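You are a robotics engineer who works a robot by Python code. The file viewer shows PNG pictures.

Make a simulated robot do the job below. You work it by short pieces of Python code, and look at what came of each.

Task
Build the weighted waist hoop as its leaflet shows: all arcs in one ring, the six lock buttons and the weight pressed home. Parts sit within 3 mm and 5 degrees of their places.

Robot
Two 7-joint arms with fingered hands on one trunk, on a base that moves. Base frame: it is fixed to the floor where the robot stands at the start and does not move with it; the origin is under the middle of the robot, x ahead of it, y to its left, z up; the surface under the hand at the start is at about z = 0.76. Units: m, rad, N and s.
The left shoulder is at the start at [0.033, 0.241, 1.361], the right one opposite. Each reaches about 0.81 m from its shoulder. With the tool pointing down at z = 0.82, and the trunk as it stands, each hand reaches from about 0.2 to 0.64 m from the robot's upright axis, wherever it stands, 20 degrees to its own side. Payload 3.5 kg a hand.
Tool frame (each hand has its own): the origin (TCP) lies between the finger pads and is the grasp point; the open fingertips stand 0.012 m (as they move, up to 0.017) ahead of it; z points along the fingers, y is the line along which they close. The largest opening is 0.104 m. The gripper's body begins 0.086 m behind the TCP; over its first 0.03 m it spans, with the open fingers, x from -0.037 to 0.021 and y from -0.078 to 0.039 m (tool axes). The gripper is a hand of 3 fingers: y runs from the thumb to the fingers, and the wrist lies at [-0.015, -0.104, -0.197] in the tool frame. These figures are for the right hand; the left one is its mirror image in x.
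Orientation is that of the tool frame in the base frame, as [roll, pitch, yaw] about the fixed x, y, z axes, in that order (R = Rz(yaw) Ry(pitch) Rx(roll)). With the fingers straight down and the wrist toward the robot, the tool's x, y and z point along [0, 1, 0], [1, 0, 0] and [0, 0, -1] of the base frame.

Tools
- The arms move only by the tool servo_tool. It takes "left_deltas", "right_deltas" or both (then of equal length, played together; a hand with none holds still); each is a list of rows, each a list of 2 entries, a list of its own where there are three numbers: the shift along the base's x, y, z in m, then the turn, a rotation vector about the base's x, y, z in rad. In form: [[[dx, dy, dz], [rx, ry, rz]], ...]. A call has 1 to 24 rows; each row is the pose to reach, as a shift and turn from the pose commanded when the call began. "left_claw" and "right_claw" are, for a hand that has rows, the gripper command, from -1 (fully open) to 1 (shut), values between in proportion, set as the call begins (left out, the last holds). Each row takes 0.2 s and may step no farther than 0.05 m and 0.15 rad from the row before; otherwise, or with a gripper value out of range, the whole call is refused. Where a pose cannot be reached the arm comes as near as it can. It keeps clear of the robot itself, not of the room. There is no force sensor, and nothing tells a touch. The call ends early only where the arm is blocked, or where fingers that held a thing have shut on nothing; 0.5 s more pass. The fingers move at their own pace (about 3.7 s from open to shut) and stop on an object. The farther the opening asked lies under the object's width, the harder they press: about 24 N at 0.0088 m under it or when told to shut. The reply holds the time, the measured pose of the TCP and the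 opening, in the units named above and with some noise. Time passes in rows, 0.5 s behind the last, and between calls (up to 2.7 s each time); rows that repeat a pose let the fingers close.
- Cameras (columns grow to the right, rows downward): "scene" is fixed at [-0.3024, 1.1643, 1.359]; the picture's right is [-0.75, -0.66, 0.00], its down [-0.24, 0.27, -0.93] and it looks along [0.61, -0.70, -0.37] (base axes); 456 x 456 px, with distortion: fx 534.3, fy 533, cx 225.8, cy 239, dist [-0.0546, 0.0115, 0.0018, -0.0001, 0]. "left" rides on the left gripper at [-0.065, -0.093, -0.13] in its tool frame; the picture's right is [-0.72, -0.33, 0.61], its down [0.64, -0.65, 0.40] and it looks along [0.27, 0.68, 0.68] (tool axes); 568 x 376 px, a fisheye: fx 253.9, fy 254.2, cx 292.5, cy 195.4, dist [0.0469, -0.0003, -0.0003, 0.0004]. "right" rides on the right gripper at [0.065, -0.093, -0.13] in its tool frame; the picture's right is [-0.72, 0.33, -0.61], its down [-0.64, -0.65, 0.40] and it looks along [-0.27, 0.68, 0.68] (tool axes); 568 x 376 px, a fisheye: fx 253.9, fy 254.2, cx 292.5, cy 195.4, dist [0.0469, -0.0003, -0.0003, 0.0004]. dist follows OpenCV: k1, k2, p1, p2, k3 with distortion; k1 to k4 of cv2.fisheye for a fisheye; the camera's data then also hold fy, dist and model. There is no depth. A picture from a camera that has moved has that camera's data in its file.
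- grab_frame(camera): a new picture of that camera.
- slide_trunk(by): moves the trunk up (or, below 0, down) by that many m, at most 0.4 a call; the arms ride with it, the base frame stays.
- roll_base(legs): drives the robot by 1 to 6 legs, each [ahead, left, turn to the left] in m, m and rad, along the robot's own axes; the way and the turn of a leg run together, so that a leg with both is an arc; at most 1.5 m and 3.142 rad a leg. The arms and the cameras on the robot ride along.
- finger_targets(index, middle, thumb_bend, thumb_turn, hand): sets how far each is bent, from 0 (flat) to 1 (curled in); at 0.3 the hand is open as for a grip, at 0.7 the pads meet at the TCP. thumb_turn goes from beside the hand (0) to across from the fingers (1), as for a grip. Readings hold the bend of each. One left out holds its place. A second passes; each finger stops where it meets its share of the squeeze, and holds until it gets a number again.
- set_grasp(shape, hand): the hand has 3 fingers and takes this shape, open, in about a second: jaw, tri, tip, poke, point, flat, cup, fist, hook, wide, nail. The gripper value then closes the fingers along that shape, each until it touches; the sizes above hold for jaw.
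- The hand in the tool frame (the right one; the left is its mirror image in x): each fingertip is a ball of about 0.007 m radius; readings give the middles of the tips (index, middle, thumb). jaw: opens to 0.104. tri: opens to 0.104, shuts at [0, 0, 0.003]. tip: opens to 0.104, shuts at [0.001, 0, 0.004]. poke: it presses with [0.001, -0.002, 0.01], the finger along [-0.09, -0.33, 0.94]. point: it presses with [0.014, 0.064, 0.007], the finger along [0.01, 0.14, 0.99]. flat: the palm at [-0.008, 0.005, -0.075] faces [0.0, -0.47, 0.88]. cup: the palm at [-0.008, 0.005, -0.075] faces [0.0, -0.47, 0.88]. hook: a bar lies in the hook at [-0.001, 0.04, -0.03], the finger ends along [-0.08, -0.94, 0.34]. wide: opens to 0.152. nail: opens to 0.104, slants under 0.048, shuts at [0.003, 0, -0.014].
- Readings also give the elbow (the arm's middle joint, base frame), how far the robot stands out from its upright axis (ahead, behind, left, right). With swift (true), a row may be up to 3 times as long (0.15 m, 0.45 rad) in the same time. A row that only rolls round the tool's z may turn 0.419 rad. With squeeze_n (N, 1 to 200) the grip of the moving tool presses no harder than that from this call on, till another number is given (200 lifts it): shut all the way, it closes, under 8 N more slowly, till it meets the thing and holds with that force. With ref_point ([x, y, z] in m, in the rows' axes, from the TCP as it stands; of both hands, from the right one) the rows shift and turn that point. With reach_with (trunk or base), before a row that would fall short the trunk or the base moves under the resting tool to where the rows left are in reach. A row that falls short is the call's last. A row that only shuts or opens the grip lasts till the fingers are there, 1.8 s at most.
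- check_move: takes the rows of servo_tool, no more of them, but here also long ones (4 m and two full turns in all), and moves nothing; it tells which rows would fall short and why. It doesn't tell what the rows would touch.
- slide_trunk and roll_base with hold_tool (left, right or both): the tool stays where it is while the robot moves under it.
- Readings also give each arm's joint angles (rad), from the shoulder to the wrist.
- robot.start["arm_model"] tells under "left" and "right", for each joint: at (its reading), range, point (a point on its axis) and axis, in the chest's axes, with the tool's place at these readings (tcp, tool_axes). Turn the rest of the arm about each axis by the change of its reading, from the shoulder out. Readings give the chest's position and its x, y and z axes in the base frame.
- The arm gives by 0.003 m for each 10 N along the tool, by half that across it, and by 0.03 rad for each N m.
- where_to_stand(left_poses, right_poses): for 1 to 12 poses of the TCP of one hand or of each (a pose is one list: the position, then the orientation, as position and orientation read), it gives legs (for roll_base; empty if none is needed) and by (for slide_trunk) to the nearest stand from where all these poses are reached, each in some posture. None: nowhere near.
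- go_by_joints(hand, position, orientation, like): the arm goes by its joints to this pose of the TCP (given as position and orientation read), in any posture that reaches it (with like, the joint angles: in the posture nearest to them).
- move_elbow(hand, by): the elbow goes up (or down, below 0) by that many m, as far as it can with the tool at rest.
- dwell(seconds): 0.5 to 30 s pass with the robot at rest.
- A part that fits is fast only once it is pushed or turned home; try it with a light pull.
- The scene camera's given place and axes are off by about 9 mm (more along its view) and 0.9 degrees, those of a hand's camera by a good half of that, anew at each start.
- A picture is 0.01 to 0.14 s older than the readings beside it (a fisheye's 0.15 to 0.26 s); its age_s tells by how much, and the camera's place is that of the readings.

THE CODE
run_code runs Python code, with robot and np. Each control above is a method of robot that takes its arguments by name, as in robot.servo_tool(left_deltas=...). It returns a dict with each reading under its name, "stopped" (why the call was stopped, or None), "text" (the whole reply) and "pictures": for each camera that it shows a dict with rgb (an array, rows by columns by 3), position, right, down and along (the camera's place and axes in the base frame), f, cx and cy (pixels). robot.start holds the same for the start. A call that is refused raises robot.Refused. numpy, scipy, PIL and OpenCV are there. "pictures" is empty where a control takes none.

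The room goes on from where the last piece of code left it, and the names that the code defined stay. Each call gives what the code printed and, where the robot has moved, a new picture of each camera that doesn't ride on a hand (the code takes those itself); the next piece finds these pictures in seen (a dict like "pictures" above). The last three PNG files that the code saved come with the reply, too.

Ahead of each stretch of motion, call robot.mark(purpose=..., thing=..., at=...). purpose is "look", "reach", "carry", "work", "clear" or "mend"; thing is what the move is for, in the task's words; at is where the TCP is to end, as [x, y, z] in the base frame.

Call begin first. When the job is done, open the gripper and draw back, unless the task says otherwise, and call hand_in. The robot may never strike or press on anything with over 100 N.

Request:
begin()

```text
The code runs in /workdir/runs/start0.
t: 0.0
left_position: [0.4252, 0.23, 1.0917]
left_orientation: [3.141, 0.001, 1.572]
left_width: 0.1037
left_shape: jaw
left_bend: [0.3, 0.3, 0.3, 0.97]
left_fingertips: [[-0.0061, 0.0582, 0.0032], [0.0114, 0.059, 0.0051], [0.0, -0.0595, 0.0018]]
left_joint angles: [0.314, 0.279, -0.143, 2.276, 0.215, -1.857, 0.3]
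left_elbow: [0.1369, 0.3195, 1.0874]
right_position: [0.4005, -0.082, 1.0996]
right_orientation: [3.139, -0.001, 1.569]
right_width: 0.1037
right_shape: jaw
right_bend: [0.3, 0.3, 0.3, 0.97]
right_fingertips: [[0.0055, 0.0581, 0.0027], [-0.0112, 0.0588, 0.0035], [-0.0002, -0.059, 0.0022]]
right_joint angles: [0.379, -0.028, -0.552, 2.234, -0.195, -1.979, 0.445]
right_elbow: [0.1567, -0.219, 1.0842]
trunk travel left (down, up): [-0.456, 0.298]
robot x, y, heading: [0.0014, 0.0003, -0.002]
stands out: [0.501, 0.24, 0.38, 0.301]
chest position: [0.0133, -0.0002, 1.3623]
chest axes: [[0.9993, 0.0, -0.0368], [0.0, 1.0, 0.0], [0.0368, 0.0, 0.9993]]
at 0 s; pictures: scene
```

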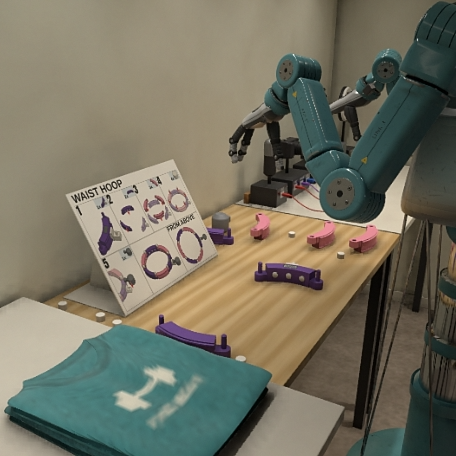

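```python
from PIL import Image
import cv2
print(robot.start.keys())
print(robot.start['arm_model'])
def save(p,name,s=2):
    im=Image.fromarray(p['rgb']); im=im.resize((im.width*s,im.height*s),Image.LANCZOS); im.save(name)
P={}
for c in ['scene','left','right']:
    r=robot.grab_frame(camera=c)
    P[c]=r['pictures'][c]
    print({k:v for k,v in P[c].items() if k!='rgb'})
    save(P[c],c+'.png',3 if c=='scene' else 2)
```

```text
dict_keys(['stopped', 'text', 't', 'left_position', 'left_orientation', 'left_width', 'left_shape', 'left_bend', 'left_fingertips', 'left_joint angles', 'left_elbow', 'right_position', 'right_orientation', 'right_width', 'right_shape', 'right_bend', 'right_fingertips', 'right_joint angles', 'right_elbow', 'trunk travel left (down, up)', 'robot x, y, heading', 'stands out', 'chest position', 'chest axes', 'pictures', 'arm_model'])
{'left': {'at': [0.31416, 0.27995, -0.14259, 2.27643, 0.21415, -1.85686, 0.29967], 'range': [[-1.15192, 2.96706], [-0.40143, 2.56563], [-2.56563, 2.56563], [0.03491, 2.51327], [-2.86234, 2.86234], [-2.00713, 2.00713], [-3.00197, 3.00197]], 'point': [[0.02, 0.1735, 0.0], [0.02, 0.2405, 0.0], [0.0469, 0.2655, -0.0827], [0.137, 0.3199, -0.268], [0.2087, 0.2982, -0.2119], [0.3097, 0.2446, -0.061], [0.3444, 0.2446, -0.1037]], 'axis': [[0.0, -1.0, 0.0], [0.9511, 0.0, 0.309], [-0.297, -0.2762, 0.9141], [-0.0507, -0.9513, -0.304], [-0.5332, 0.2832, -0.7972], [-0.2291, -0.9554, -0.1862], [-0.6308, 0.0, 0.776]], 'slides': [False, False, False, False, False, False, False], 'tcp': [0.4213, 0.2295, -0.2543], 'tool_axes': [[0.0, 1.0, 0.0], [0.9993, 0.0, 0.0368], [0.0368, 0.0, -0.9993]]}, 'right': {'at': [0.37874, -0.02775, -0.551, 2.23315, -0.196, -1.97868, 0.44506], 'range': [[-1.15192, 2.96706], [-0.40143, 2.56563], [-2.56563, 2.56563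], [0.03491, 2.51327], [-2.86234, 2.86234], [-2.00713, 2.00713], [-3.00197, 3.00197]], 'point': [[0.02, -0.1735, 0.0], [0.02, -0.2405, 0.0], [0.0534, -0.238, -0.084], [0.1541, -0.2171, -0.2707], [0.2113, -0.172, -0.2119], [0.2856, -0.0971, -0.0548], [0.3203, -0.0971, -0.0974]], 'axis': [[0.0, -1.0, 0.0], [-0.9291, 0.0, -0.3698], [0.3696, 0.0278, -0.9288], [0.4952, -0.8517, 0.1716], [0.3926, 0.3956, 0.8303], [0.3348, -0.9023, 0.2715], [0.6305, 0.0004, -0.7762]], 'slides': [False, False, False, False, False, False, False], 'tcp': [0.3972, -0.0819, -0.2481], 'tool_axes': [[-0.0008, 1.0, -0.0001], [0.9993, 0.0008, 0.0365], [0.0365, -0.0001, -0.9993]]}}
{'position': array([-0.3024,  1.1643,  1.359 ]), 'right': array([-0.7509, -0.6604,  0.    ]), 'down': array([-0.2417,  0.2748, -0.9306]), 'along': array([ 0.6146, -0.6988, -0.3659]), 'f': 534.3, 'cx': 225.8, 'cy': 239.0, 'fy': 533.0, 'dist': array([-0.0546,  0.0115,  0.0018, -0.0001,  0.    ]), 'model': 'radial', 'age_s': 0.12}
{'position': array([0.3315, 0.1649, 1.2227]), 'right': array([-0.3271, -0.7187, -0.6135]), 'down': array([-0.6519,  0.6416, -0.4042]), 'along': array([ 0.6841,  0.2677, -0.6785]), 'f': 253.9, 'cx': 292.5, 'cy': 195.4, 'fy': 254.2, 'dist': array([ 0.0469, -0.0003, -0.0003,  0.0004]), 'model': 'fisheye', 'age_s': 0.23}
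{'position': array([ 0.3076, -0.0169,  1.2278]), 'right': array([ 0.3271, -0.719 ,  0.6133]), 'down': array([-0.6517, -0.6417, -0.4045]), 'along': array([ 0.6843, -0.2673, -0.6784]), 'f': 253.9, 'cx': 292.5, 'cy': 195.4, 'fy': 254.2, 'dist': array([ 0.0469, -0.0003, -0.0003,  0.0004]), 'model': 'fisheye', 'age_s': 0.195}
at 0 s; pictures: scene.png, left.png, right.png
```

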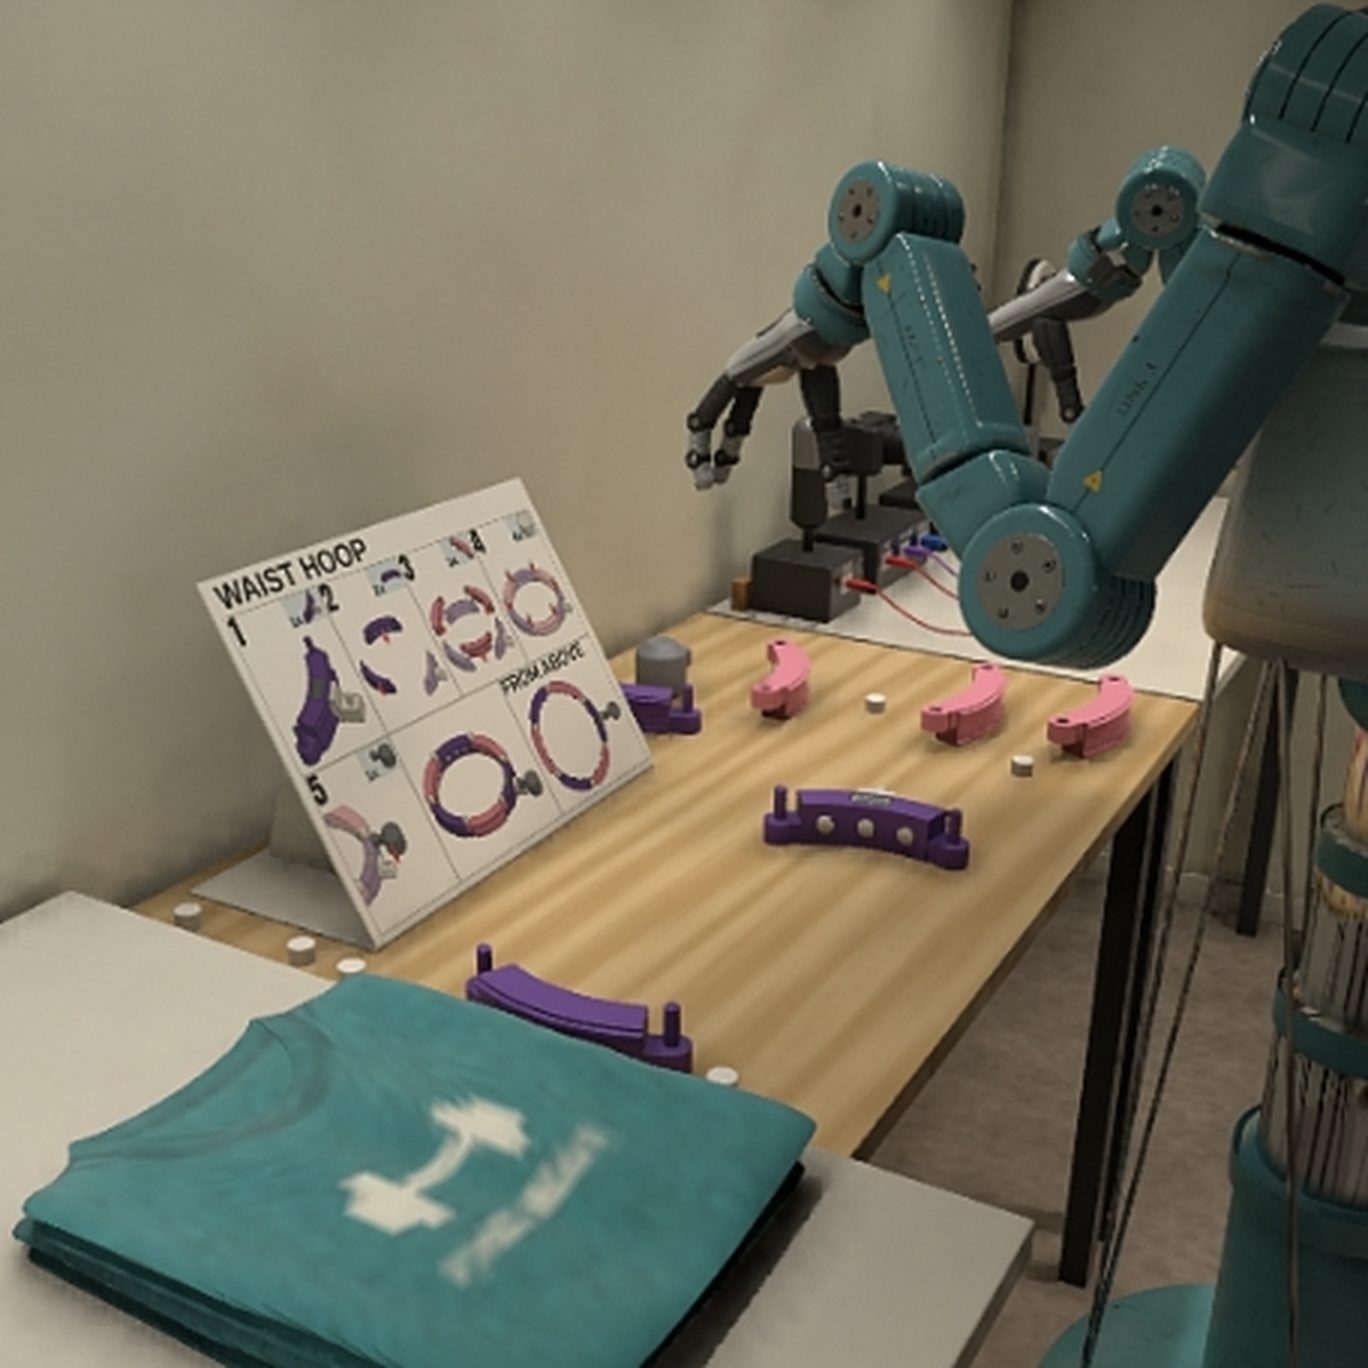

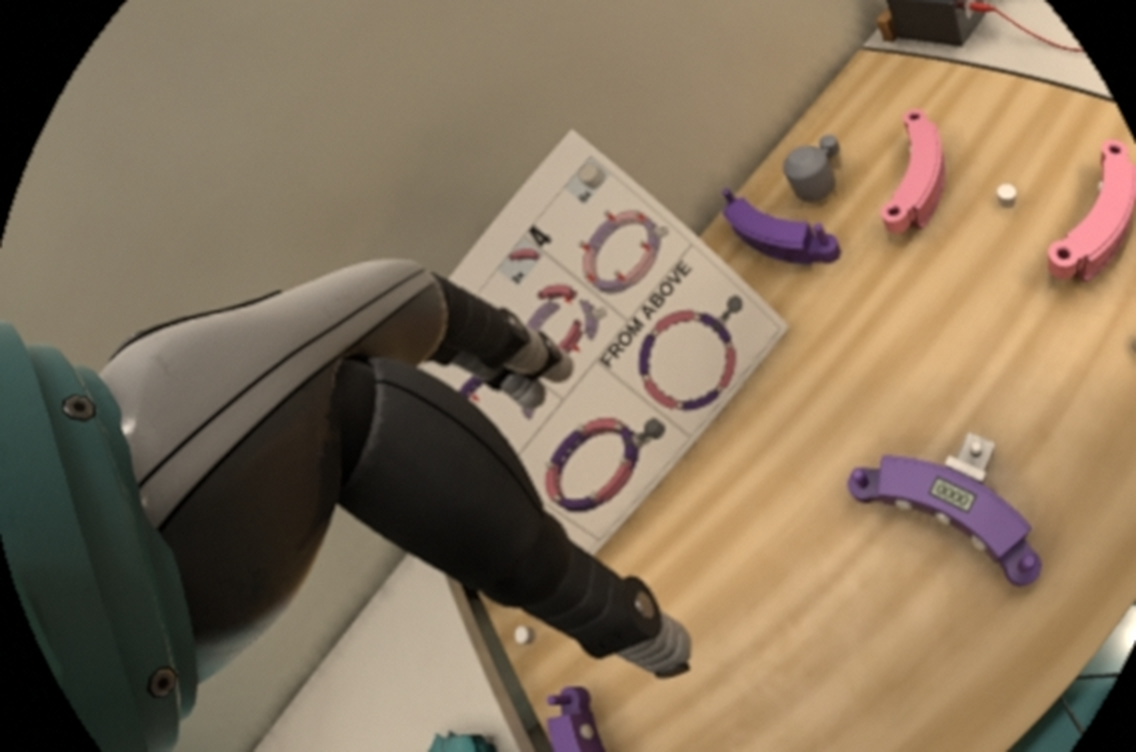

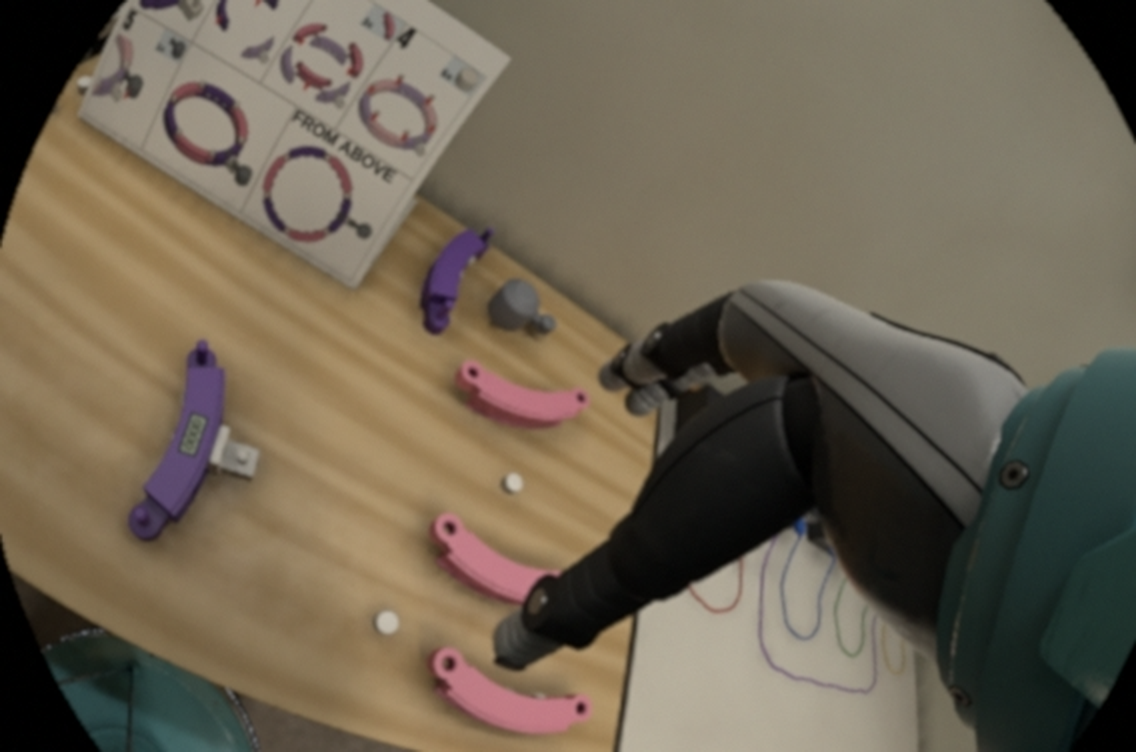

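```python
from scipy.spatial.transform import Rotation as Rot
from scipy.optimize import least_squares
def camR(p): return np.array([p['right'],p['down'],p['along']])  # world->cam
def proj(p,X):
    X=np.asarray(X,float); sh=X.shape[:-1]; X=X.reshape(-1,3)
    c=(X-p['position'])@camR(p).T
    d=p['dist']
    if p['model']=='fisheye':
        r=np.hypot(c[:,0],c[:,1]); th=np.arctan2(r,c[:,2])
        td=th*(1+d[0]*th**2+d[1]*th**4+d[2]*th**6+d[3]*th**8)
        s=td/np.maximum(r,1e-12); x=c[:,0]*s; y=c[:,1]*s
    else:
        a=c[:,0]/c[:,2]; b=c[:,1]/c[:,2]; r2=a*a+b*b
        k=1+d[0]*r2+d[1]*r2**2+d[4]*r2**3
        x=a*k+2*d[2]*a*b+d[3]*(r2+2*a*a); y=b*k+d[2]*(r2+2*b*b)+2*d[3]*a*b
    return np.stack([x*p['f']+p['cx'],y*p['fy']+p['cy']],-1).reshape(sh+(2,))
def ray(p,uv):
    uv=np.asarray(uv,float).reshape(-1,2)
    x=(uv[:,0]-p['cx'])/p['f']; y=(uv[:,1]-p['cy'])/p['fy']; d=p['dist']
    if p['model']=='fisheye':
        td=np.hypot(x,y); th=td.copy()
        for i in range(20):
            th=td/(1+d[0]*th**2+d[1]*th**4+d[2]*th**6+d[3]*th**8)
        s=np.sin(th)/np.maximum(td,1e-12); c=np.stack([x*s,y*s,np.cos(th)],-1)
    else:
        a,b=x.copy(),y.copy()
        for i in range(20):
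            r2=a*a+b*b; k=1+d[0]*r2+d[1]*r2**2+d[4]*r2**3
            a,b=(x-2*d[2]*a*b-d[3]*(r2+2*a*a))/k,(y-d[2]*(r2+2*b*b)-2*d[3]*a*b)/k
        c=np.stack([a,b,np.ones_like(a)],-1); c/=np.linalg.norm(c,axis=1)[:,None]
    return c@camR(p)
def onz(p,uv,z):
    r=ray(p,uv); t=(z-p['position'][2])/r[:,2]
    return (p['position']+r*t[:,None]).squeeze()
def tri(obs):
    A=np.zeros((3,3)); b=np.zeros(3)
    for p,uv in obs:
        r=ray(p,uv)[0]; M=np.eye(3)-np.outer(r,r); A+=M; b+=M@p['position']
    X=np.linalg.solve(A,b)
    return X,[np.round(proj(p,X)-uv,1) for p,uv in obs]
def grab(c,n=6):
    fr=[robot.grab_frame(camera=c)['pictures'][c] for i in range(n)]
    p=dict(fr[-1]); p['rgb']=np.clip(np.mean([f['rgb'].astype(float) for f in fr],0)+.5,0,255).astype(np.uint8)
    for k in ['position','right','down','along']: p[k]=np.mean([f[k] for f in fr],0)
    U,_,Vt=np.linalg.svd(camR(p)); R=U@Vt; p['right'],p['down'],p['along']=R
    p['name']=c
    return p
def plane_view(p,o,ex,ey,w,h,res):
    u,v=np.meshgrid(np.arange(w),np.arange(h))
    X=np.asarray(o)+u[...,None]*res*np.asarray(ex)+v[...,None]*res*np.asarray(ey)
    m=proj(p,X).astype(np.float32)
    return cv2.remap(p['rgb'],m[...,0],m[...,1],cv2.INTER_CUBIC)
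def ortho(p,z,xr=(0.15,0.85),yr=(-0.55,0.6),res=0.001,grid=0.05,name=None):
    w=int((yr[1]-yr[0])/res);h=int((xr[1]-xr[0])/res)
    im=plane_view(p,[xr[1],yr[1],z],[0,-1,0],[-1,0,0],w,h,res).copy()
    if grid:
        ov=im.copy()
        for x in np.arange(np.ceil(xr[0]/grid)*grid,xr[1],grid):
            v=int(round((xr[1]-x)/res)); cv2.line(ov,(0,v),(w,v),(0,255,255),1); cv2.putText(im,'%.2f'%x,(2,v-2),0,0.4,(0,0,255),1);cv2.putText(ov,'%.2f'%x,(2,v-2),0,0.4,(0,0,255),1)
        for y in np.arange(np.ceil(yr[0]/grid)*grid,yr[1],grid):
            u=int(round((yr[1]-y)/res)); cv2.line(ov,(u,0),(u,h),(0,255,255),1); cv2.putText(im,'%.2f'%y,(u+2,12),0,0.4,(0,0,255),1);cv2.putText(ov,'%.2f'%y,(u+2,12),0,0.4,(0,0,255),1)
        im=cv2.addWeighted(im,0.75,ov,0.25,0)
    if name: Image.fromarray(im).save(name)
    return im
def crop(p,box,s,name=None,grid=10):
    x0,y0,x1,y1=box
    M=np.array([[1/s,0,x0],[0,1/s,y0]],float)
    im=cv2.warpAffine(p['rgb'],M,(int((x1-x0)*s),int((y1-y0)*s)),flags=cv2.INTER_CUBIC|cv2.WARP_INVERSE_MAP)
    if grid:
        for x in range(int(np.ceil(x0/grid)*grid),int(x1),grid):
            u=int((x-x0)*s); cv2.line(im,(u,0),(u,6),(0,255,255),1); cv2.putText(im,str(x),(u+1,16),0,0.35,(0,255,255),1)
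        for y in range(int(np.ceil(y0/grid)*grid),int(y1),grid):
            v=int((y-y0)*s); cv2.line(im,(0,v),(6,v),(0,255,255),1); cv2.putText(im,str(y),(7,v+4),0,0.35,(0,255,255),1)
    if name: Image.fromarray(im).save(name)
    return im
S0=grab('scene',10);L0=grab('left',10);R0=grab('right',10)
crop(S0,(60,150,230,320),8,'a.png')
ortho(L0,0.78,name='b.png');ortho(R0,0.78,name='c.png');
```

```text
at 0 s; pictures: a.png, b.png, c.png
```

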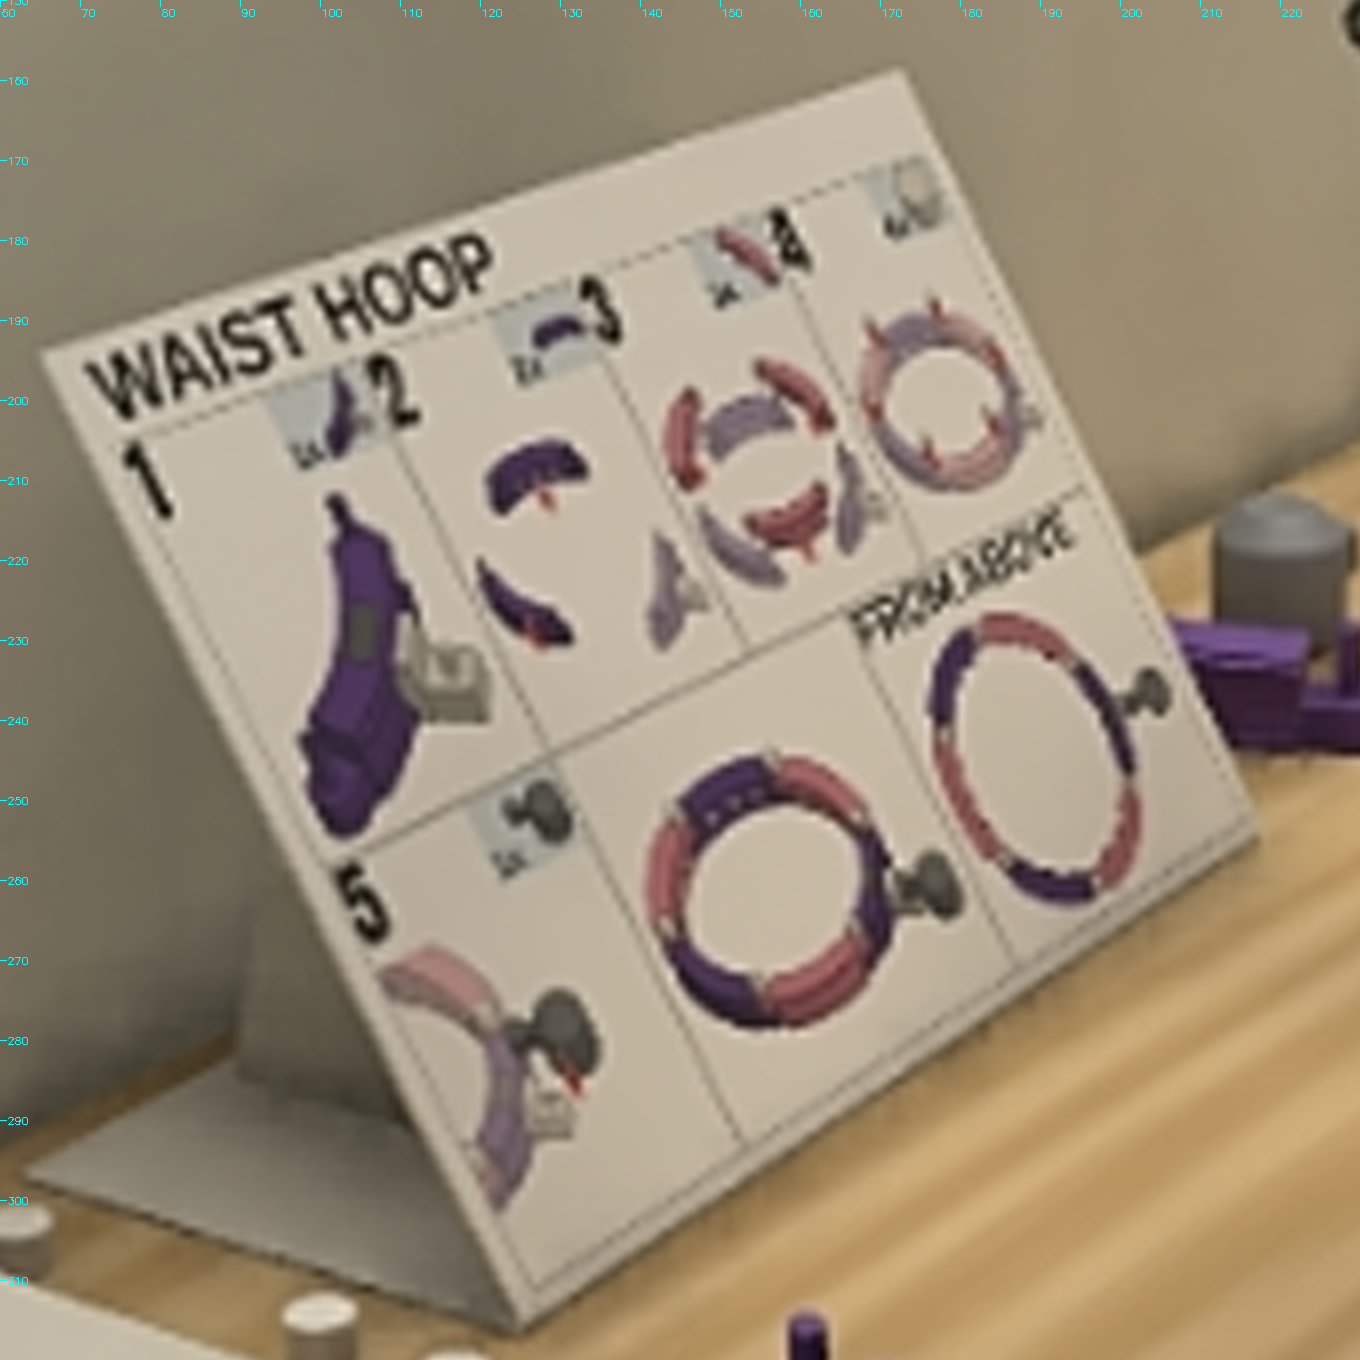

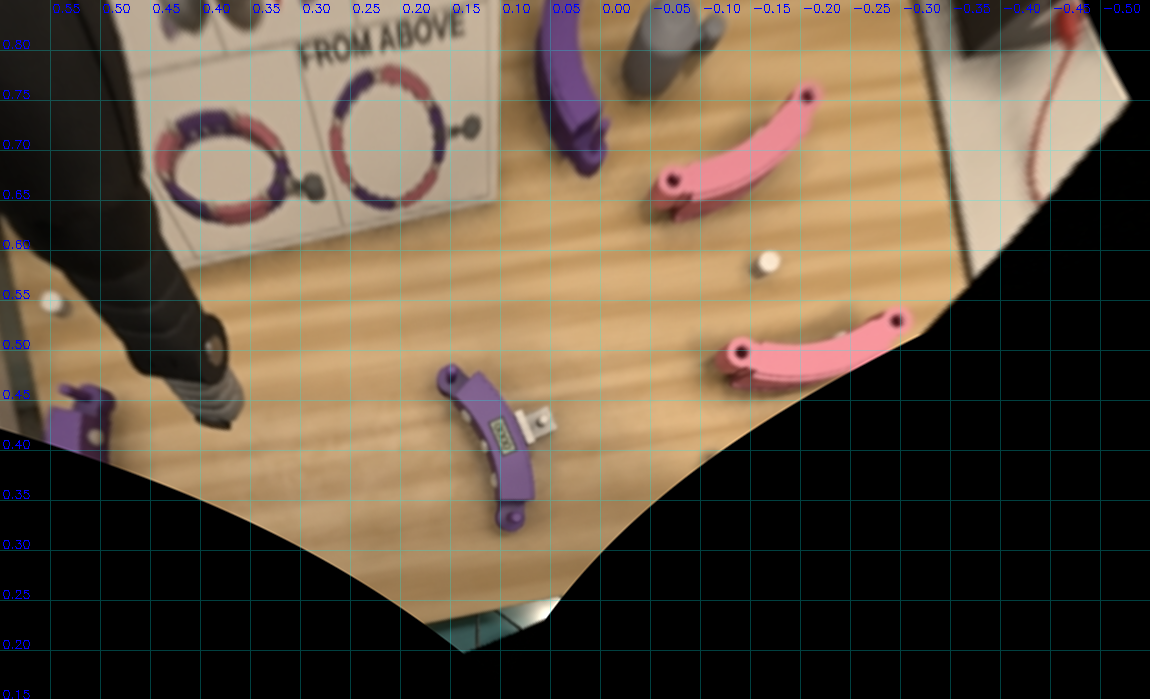

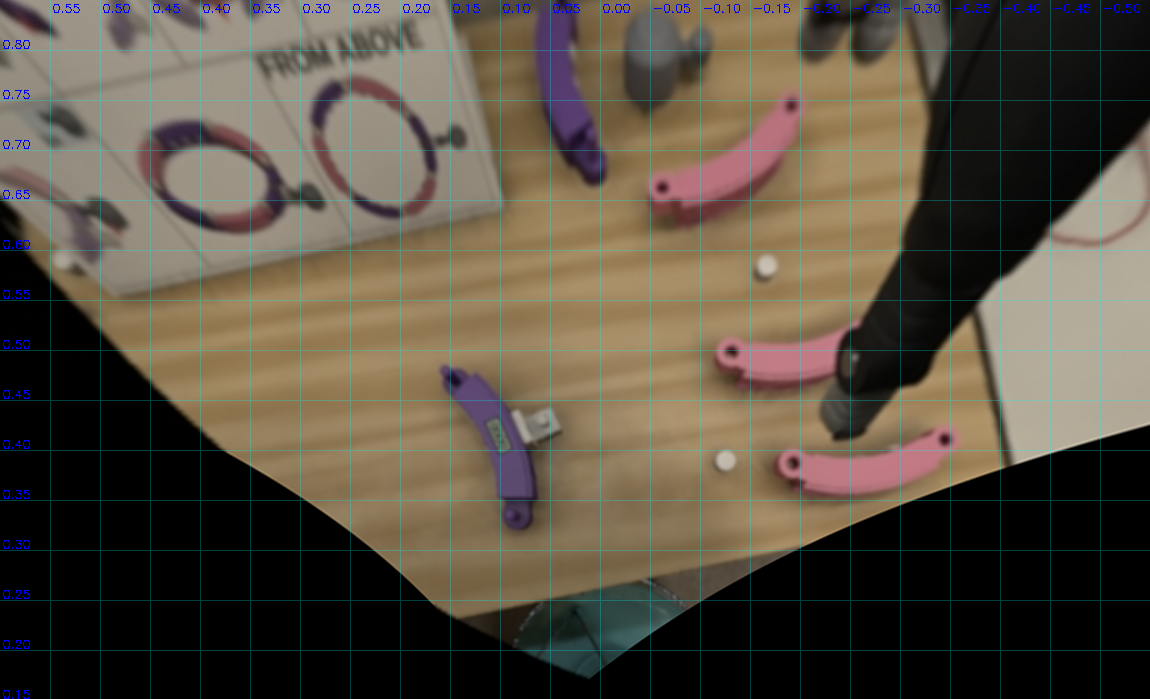

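```python
crop(S0,(200,200,390,300),7,'a.png')
crop(L0,(410,205,535,305),10,'b.png');crop(R0,(50,160,150,280),9,'c.png');
```

```text
at 0 s; pictures: a.png, b.png, c.png
```

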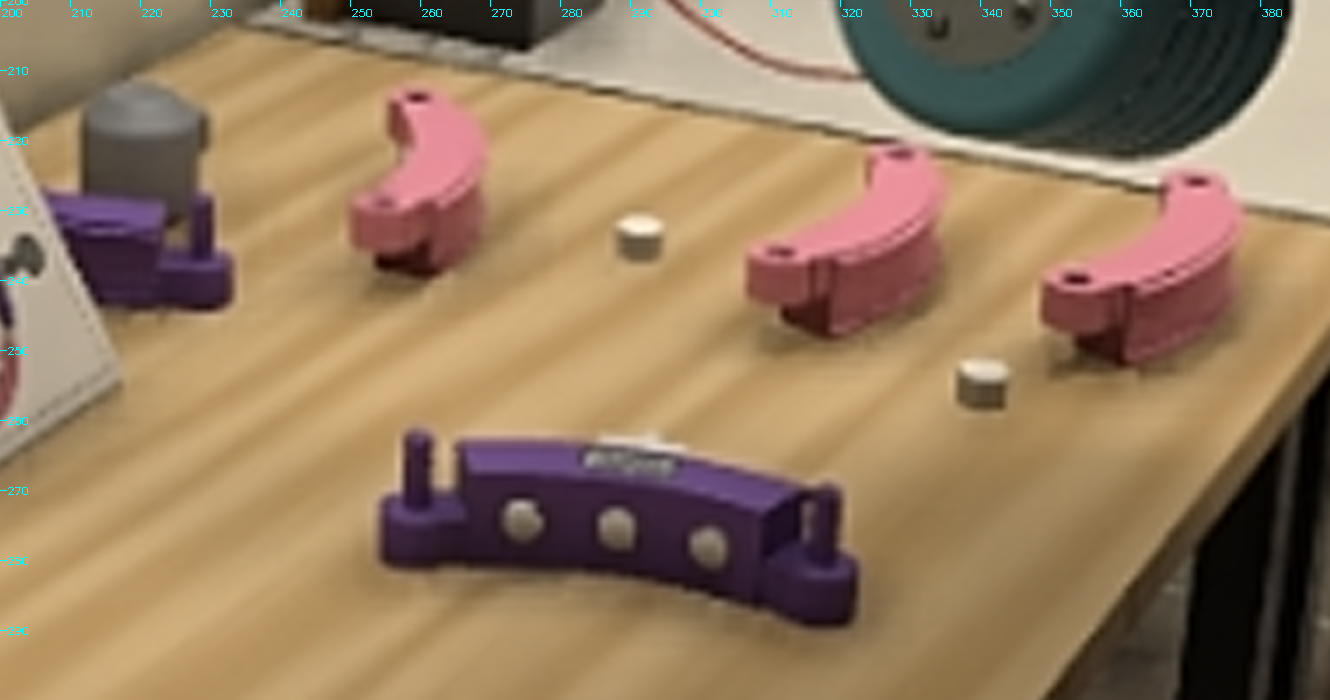

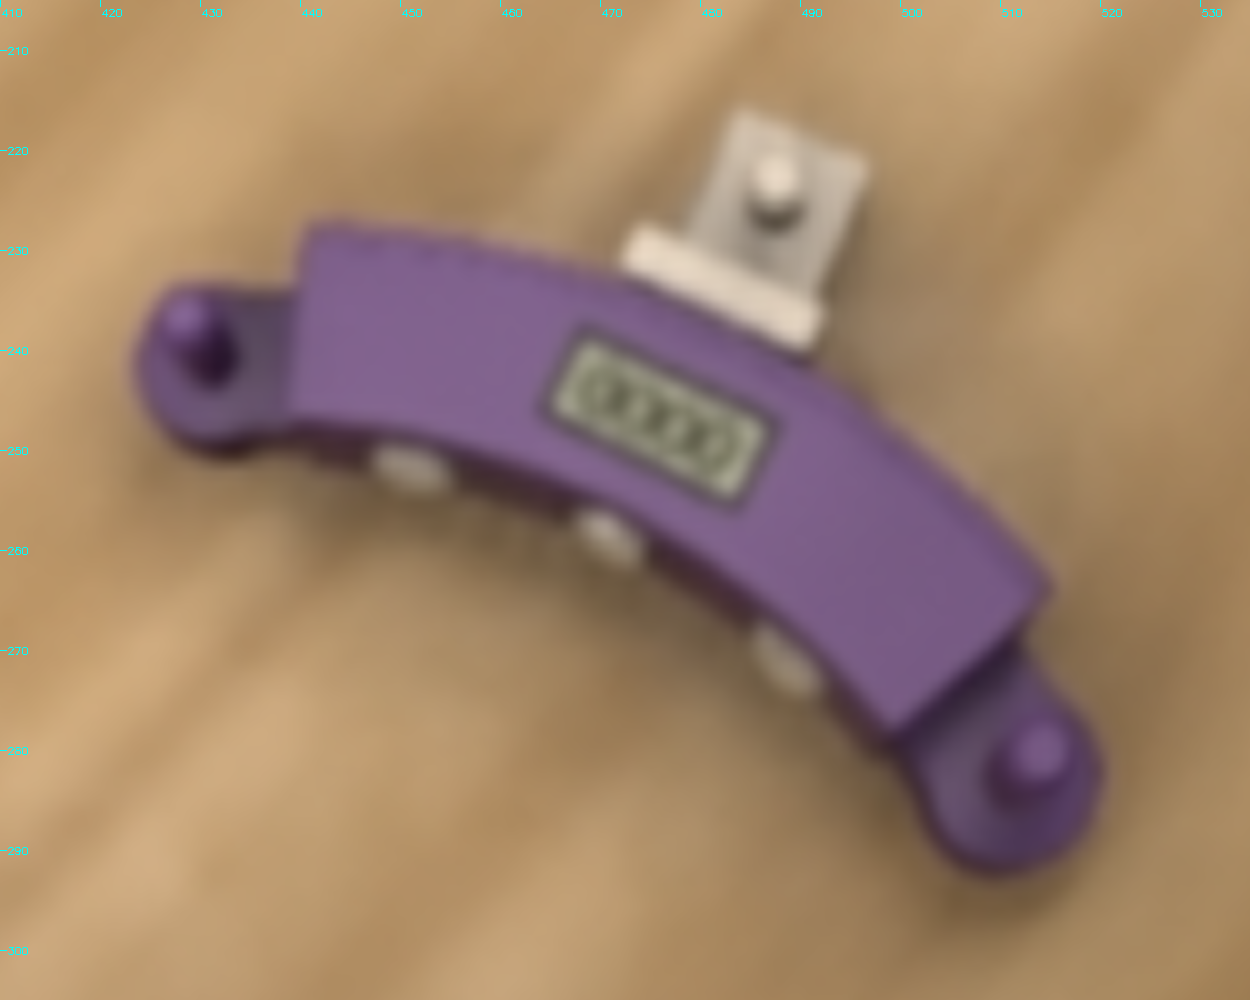

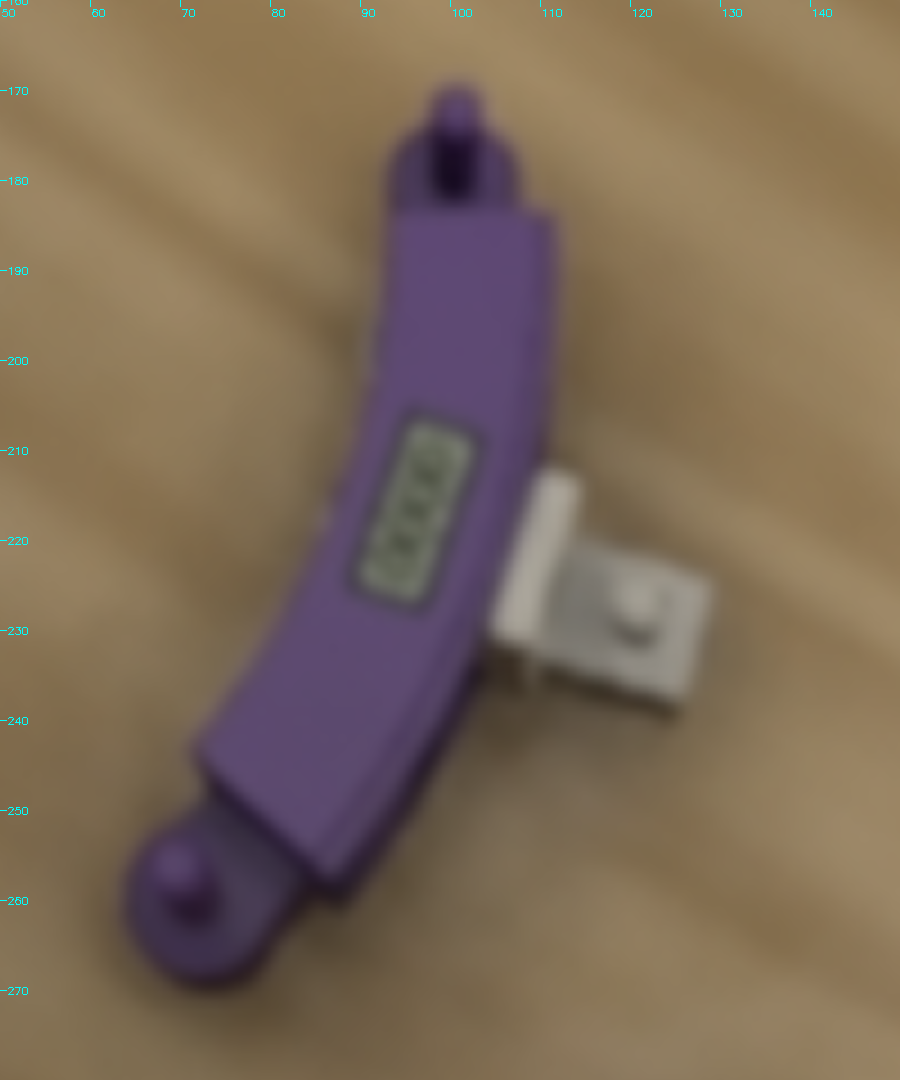

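```python
crop(S0,(40,285,260,375),6,'a.png')
crop(L0,(350,45,568,150),6,'b.png');crop(R0,(180,105,320,376),5,'c.png');
```

```text
at 0 s; pictures: a.png, b.png, c.png
```

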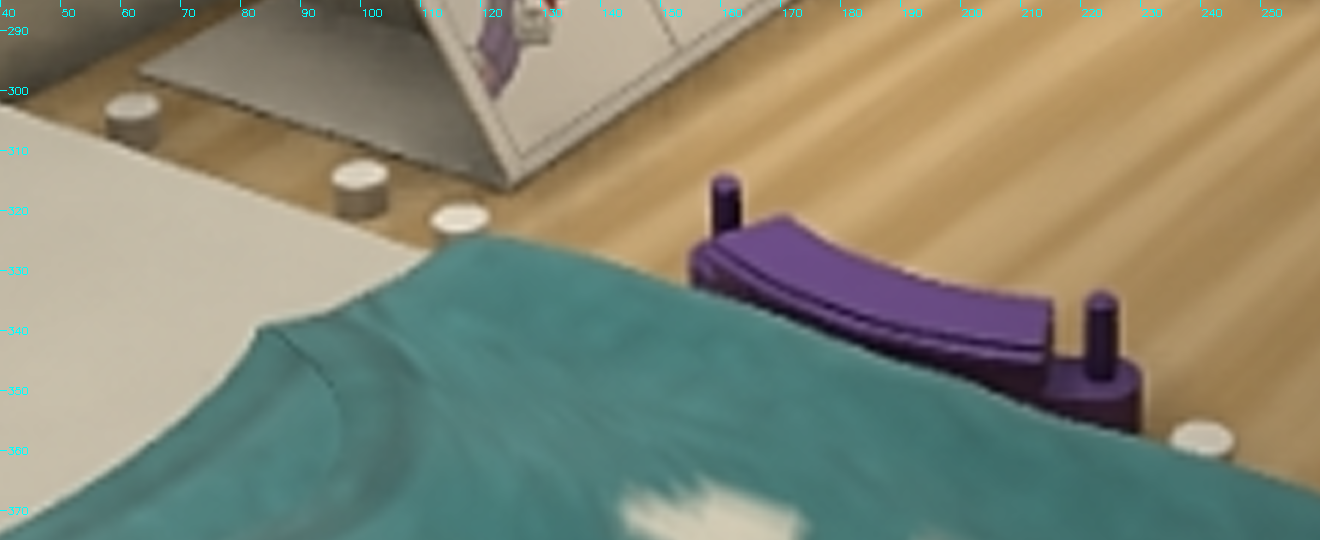

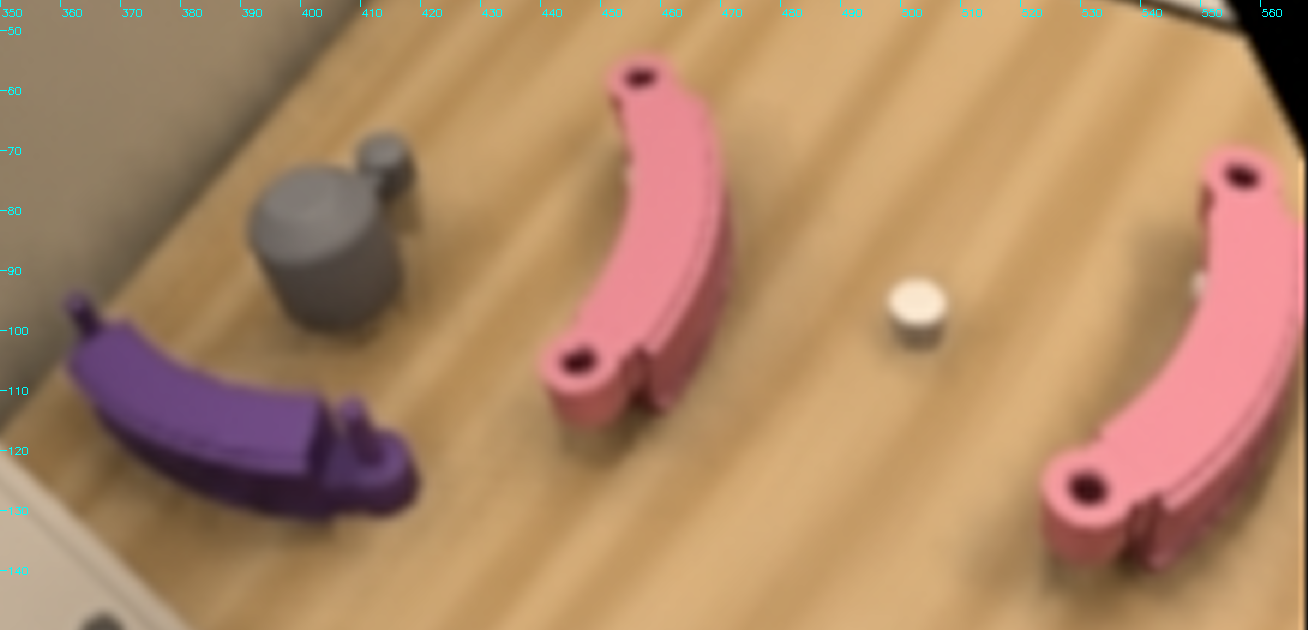

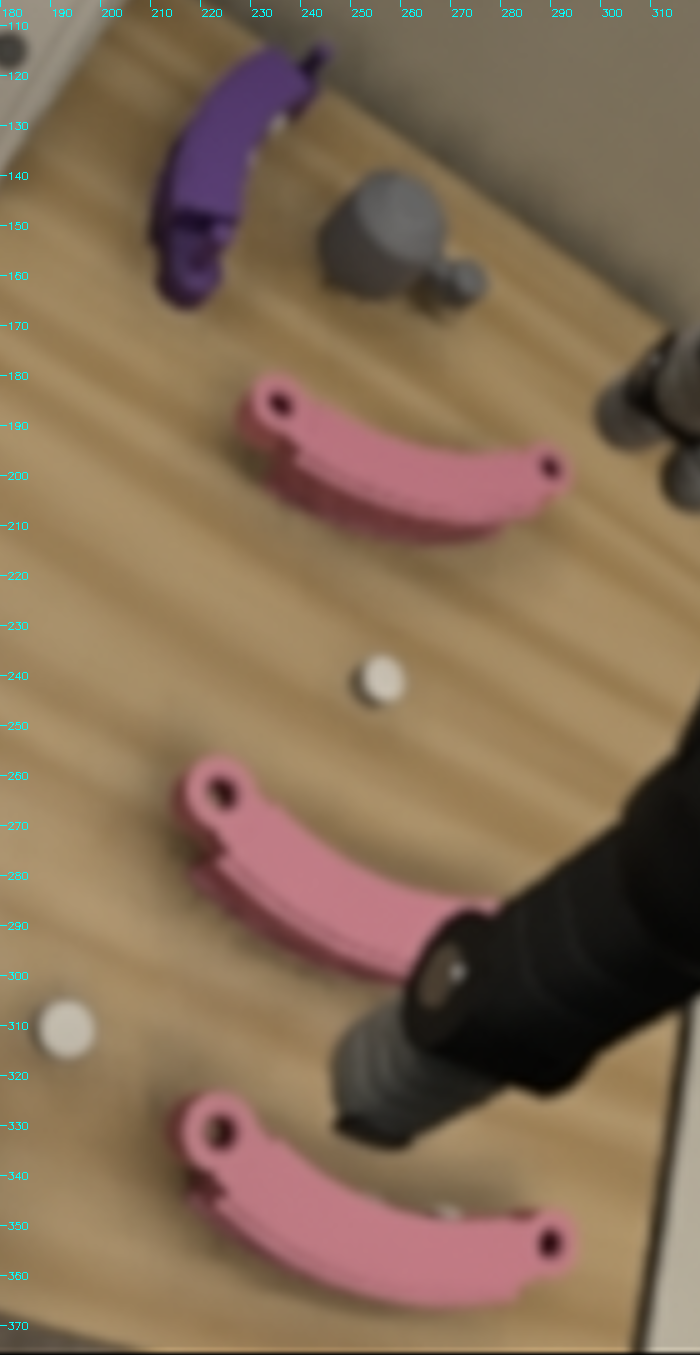

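```python
pts={
'C1':dict(S=(259.7,262.3),L=(428.4,236.8),R=(100.9,172.0)),
'C2':dict(S=(317.9,270.0),L=(514.0,280.3),R=(69.9,256.2)),
'Cw':dict(S=(293.1,262.4),L=(487.4,222.8),R=(120.9,226.7)),
'Cd':dict(S=(290.3,266),L=(476.1,246.7),R=(96.3,216.8)),
'P1a':dict(S=(254.7,229),L=(446.5,105.2),R=(236.2,185.6)),
'P1b':dict(S=(259.6,213.9),L=(456.8,58),R=(290,198.6)),
'P2a':dict(S=(311.4,235.9),L=(531.2,126.5),R=(224.6,263.4)),
'P2b':dict(S=(328.4,222),L=(557,74.3)),
'P3a':dict(S=(353.7,239.7),R=(224.2,331.2)),
'P3b':dict(S=(370.7,225.9),R=(290,353.6)),
'b1':dict(S=(291.3,231.9),L=(502.9,95.4),R=(256.7,240.7)),
'b2':dict(S=(340.4,252.7),R=(193.4,310.7)),
'A1':dict(S=(228.9,228.1),L=(408.5,112.7)),
'A2':dict(L=(362.8,95.3),R=(244.8,115.4)),
'Ws':dict(L=(413.8,70),R=(273.6,161.4)),
'lbr':dict(S=(217.7,255),L=(394.5,163),R=(177.5,144)),
'ltr':dict(S=(172.7,158.3),L=(286,64.3),R=(255.5,29.3)),
'lbl':dict(S=(125.3,316.6),R=(38.5,58.5)),
'b3':dict(S=(116.7,321.2),L=(260.5,317)),
'B1':dict(S=(161,315.1),L=(275.5,350)),
}
C0=dict(S=S0,L=L0,R=R0)
def adj(p,d):
    q=dict(p); R=camR(p)
    q['position']=p['position']+R.T@d[:3]
    R2=Rot.from_rotvec(d[3:6]).as_matrix().T@R
    q['right'],q['down'],q['along']=R2
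    return q
names=list(pts)
X0=np.array([tri([(C0[c],uv) for c,uv in pts[n].items()])[0] for n in names])
def res(x):
    cams={c:adj(C0[c],x[6*i:6*i+6]) for i,c in enumerate('SLR')}
    X=x[18:].reshape(-1,3); r=[]
    for n,Xi in zip(names,X):
        for c,uv in pts[n].items(): r+=list((proj(cams[c],Xi)-uv)/0.35)
    r+=list(x[:3]/0.006)+list(x[3:6]/0.009)+list(x[6:9]/0.003)+list(x[9:12]/0.006)+list(x[12:15]/0.003)+list(x[15:18]/0.006)
    return np.array(r)
s=least_squares(res,np.r_[np.zeros(18),X0.ravel()],loss='soft_l1')
np.set_printoptions(precision=4,suppress=True,linewidth=160)
print(s.cost,s.x[:18].reshape(3,6))
X1=dict(zip(names,s.x[18:].reshape(-1,3)))
cams={c:adj(C0[c],s.x[6*i:6*i+6]) for i,c in enumerate('SLR')}
for n in names: print(n,X1[n],[np.round(proj(cams[c],X1[n])-uv,1) for c,uv in pts[n].items()])
for a,b in [('C1','C2'),('P1a','P1b'),('P2a','P2b'),('P3a','P3b'),('A1','A2')]: print(a,np.linalg.norm(X1[a]-X1[b]))
dS=s.x[:6].copy()
for n,uv,z in [('b4',(100,314),X1['b1'][2]),('b5',(62,302.5),X1['b1'][2]),('b6',(240.3,358),X1['b1'][2]),('B2',(223.6,334.8),X1['C1'][2]),('lbk',(63,296.5),.76)]: print(n,onz(cams['S'],uv,z))
ortho(cams['S'],0.76,xr=(0.05,0.9),yr=(-0.5,0.8),name='a.png');
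```

```text
13.55184427983284 [[-0.0015 -0.0004 -0.0001  0.0047  0.0005 -0.0103]
 [ 0.0017 -0.001   0.003  -0.0116 -0.0014  0.0004]
 [-0.0001 -0.0001 -0.0076  0.0035  0.0027  0.0036]]
C1 [0.4713 0.1516 0.8022] [array([-0.,  0.]), array([-0. , -0.1]), array([-0.1,  0. ])]
C2 [0.3327 0.0895 0.8021] [array([0.3, 0.1]), array([-0. , -0.1]), array([-0.1, -0.1])]
Cw [0.4284 0.0611 0.7858] [array([-0.1, -0.1]), array([0.1, 0.2]), array([ 0.2, -0.1])]
Cd [0.4099 0.1017 0.7944] [array([-0.2, -0.1]), array([-0. ,  0.1]), array([0. , 0.2])]
P1a [ 0.6561 -0.0591  0.7923] [array([-0. , -0.1]), array([-0.1,  0.1]), array([0.1, 0.1])]
P1b [ 0.7371 -0.187   0.7915] [array([-0., -0.]), array([ 0., -0.]), array([-0.,  0.])]
P2a [ 0.4927 -0.1267  0.7926] [array([-0.,  0.]), array([-0. , -0.2]), array([-0.1,  0.1])]
P2b [ 0.5239 -0.2759  0.7912] [array([ 0.1, -0. ]), array([-0.1,  0. ])]
P3a [ 0.3835 -0.1873  0.7922] [array([0.1, 0. ]), array([ 0. , -0.1])]
P3b [ 0.4062 -0.3379  0.7906] [array([-0.1,  0. ]), array([0. , 0.1])]
b1 [ 0.5936 -0.1701  0.7677] [array([0.2, 0.1]), array([-0.1, -0. ]), array([ 0. , -0.1])]
b2 [ 0.3907 -0.127   0.7669] [array([0.1, 0. ]), array([ 0. , -0.1])]
A1 [0.7024 0.0094 0.8017] [array([-0.1, -0. ]), array([0.1, 0. ])]
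A2 [0.8496 0.0397 0.8008] [array([0., 0.]), array([ 0., -0.])]
Ws [ 0.806  -0.0998  0.788 ] [array([0.3, 0.4]), array([ 0.4, -0.4])]
lbr [0.6626 0.1043 0.7542] [array([-0.3, -0.3]), array([-0.1, -0.1]), array([-0.2,  1.2])]
ltr [0.808  0.1362 1.0209] [array([0.1, 0.5]), array([-0.1, -0.2]), array([-0.1, -0.1])]
lbl [0.5667 0.5183 0.7573] [array([0.1, 0.1]), array([ 0.1, -0.2])]
b3 [0.5473 0.5572 0.7701] [array([-0.1, -0.1]), array([0.1, 0.1])]
B1 [0.4488 0.5146 0.805 ] [array([0., 0.]), array([-0., -0.])]
C1 0.15184853923728733
P1a 0.15143840378443066
P2a 0.15236678037597629
P3a 0.1522963991991731
A1 0.15030170034593265
b4 [0.6034 0.5603 0.7677]
b5 [0.7137 0.588  0.7677]
b6 [0.2594 0.4807 0.7677]
B2 [0.303  0.481  0.8022]
lbk [0.752  0.5616 0.76  ]
at 0 s; pictures: a.png
```

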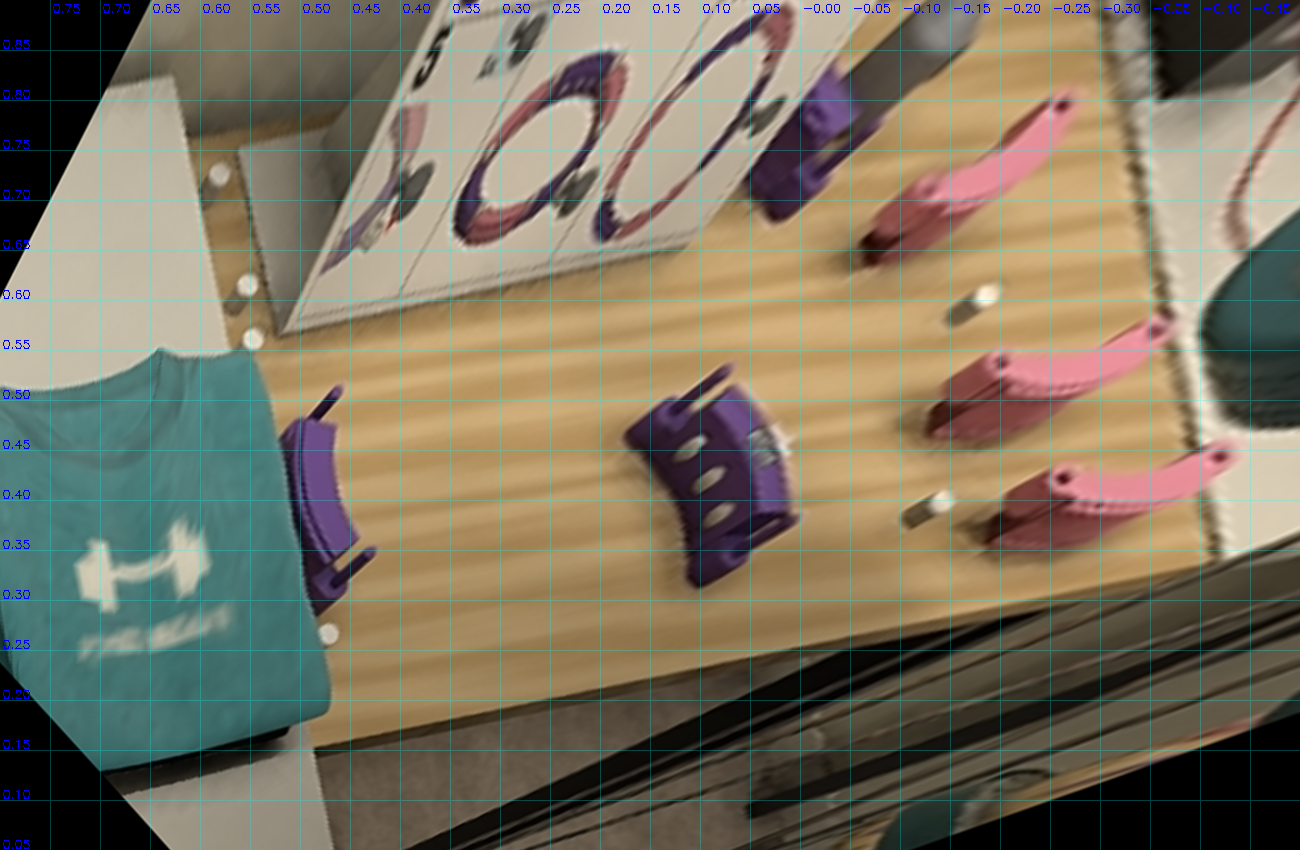

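```python
crop(L0,(120,260,340,376),6,'a.png')
crop(S0,(320,100,456,456),4,'b.png',grid=20)
def Rtool(psi,tilt=0,side=0):
    # psi: heading of tool y (deg); tilt>0: fingers lean toward heading
    R0_=np.array([[0,1,0],[1,0,0],[0,0,-1.]]).T
    return Rot.from_euler('z',psi,degrees=True).as_matrix()@Rot.from_euler('y',-tilt,degrees=True).as_matrix()@Rot.from_euler('x',side,degrees=True).as_matrix()@R0_
def rpy(R): return Rot.from_matrix(R).as_euler('xyz')
def pose(p,R): return [float(v) for v in list(p)+list(rpy(R))]
for h,p,psi in [('right',(0.772,0.044,0.775),101),('left',(0.772,0.044,0.775),-79),('right',(0.785,-0.06,0.785),40),('left',(0.714,0.588,0.765),-20),('right',(0.714,0.588,0.765),12),('left',(0.372,0.517,0.775),-77),('left',(0.372,0.517,0.775),103),('right',(0.41,0.10,0.775),114),('left',(0.41,0.10,0.775),-66)]:
    try:
        r=robot.where_to_stand(**{h+'_poses':[pose(p,Rtool(psi))]})
        print(h,p,psi,r['text'])
    except Exception as e: print(e)
print(r.keys())
```

```text
right (0.772, 0.044, 0.775) 101 legs: [[0.15, 0.0, 0.0], [0.0, 0.0, 1.047]]
by: -0.2
left (0.772, 0.044, 0.775) -79 legs: [[0.15, 0.0, 0.0], [0.0, 0.0, -0.524]]
by: -0.2
right (0.785, -0.06, 0.785) 40 legs: [[0.15, 0.0, 0.0], [0.0, 0.0, 0.262]]
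by: -0.2
left (0.714, 0.588, 0.765) -20 legs: [[0.075, 0.15, 0.0], [0.0, 0.0, -0.262]]
by: -0.3
right (0.714, 0.588, 0.765) 12 legs: [[0.075, 0.15, 0.0], [0.0, 0.0, 1.571]]
by: -0.3
left (0.372, 0.517, 0.775) -77 legs: []
by: -0.3
left (0.372, 0.517, 0.775) 103 legs: []
by: -0.1
right (0.41, 0.1, 0.775) 114 legs: []
by: -0.3
left (0.41, 0.1, 0.775) -66 legs: []
by: -0.1
dict_keys(['stopped', 'text', 'legs', 'by', 'pictures'])
at 0 s; pictures: scene, a.png, b.png
```

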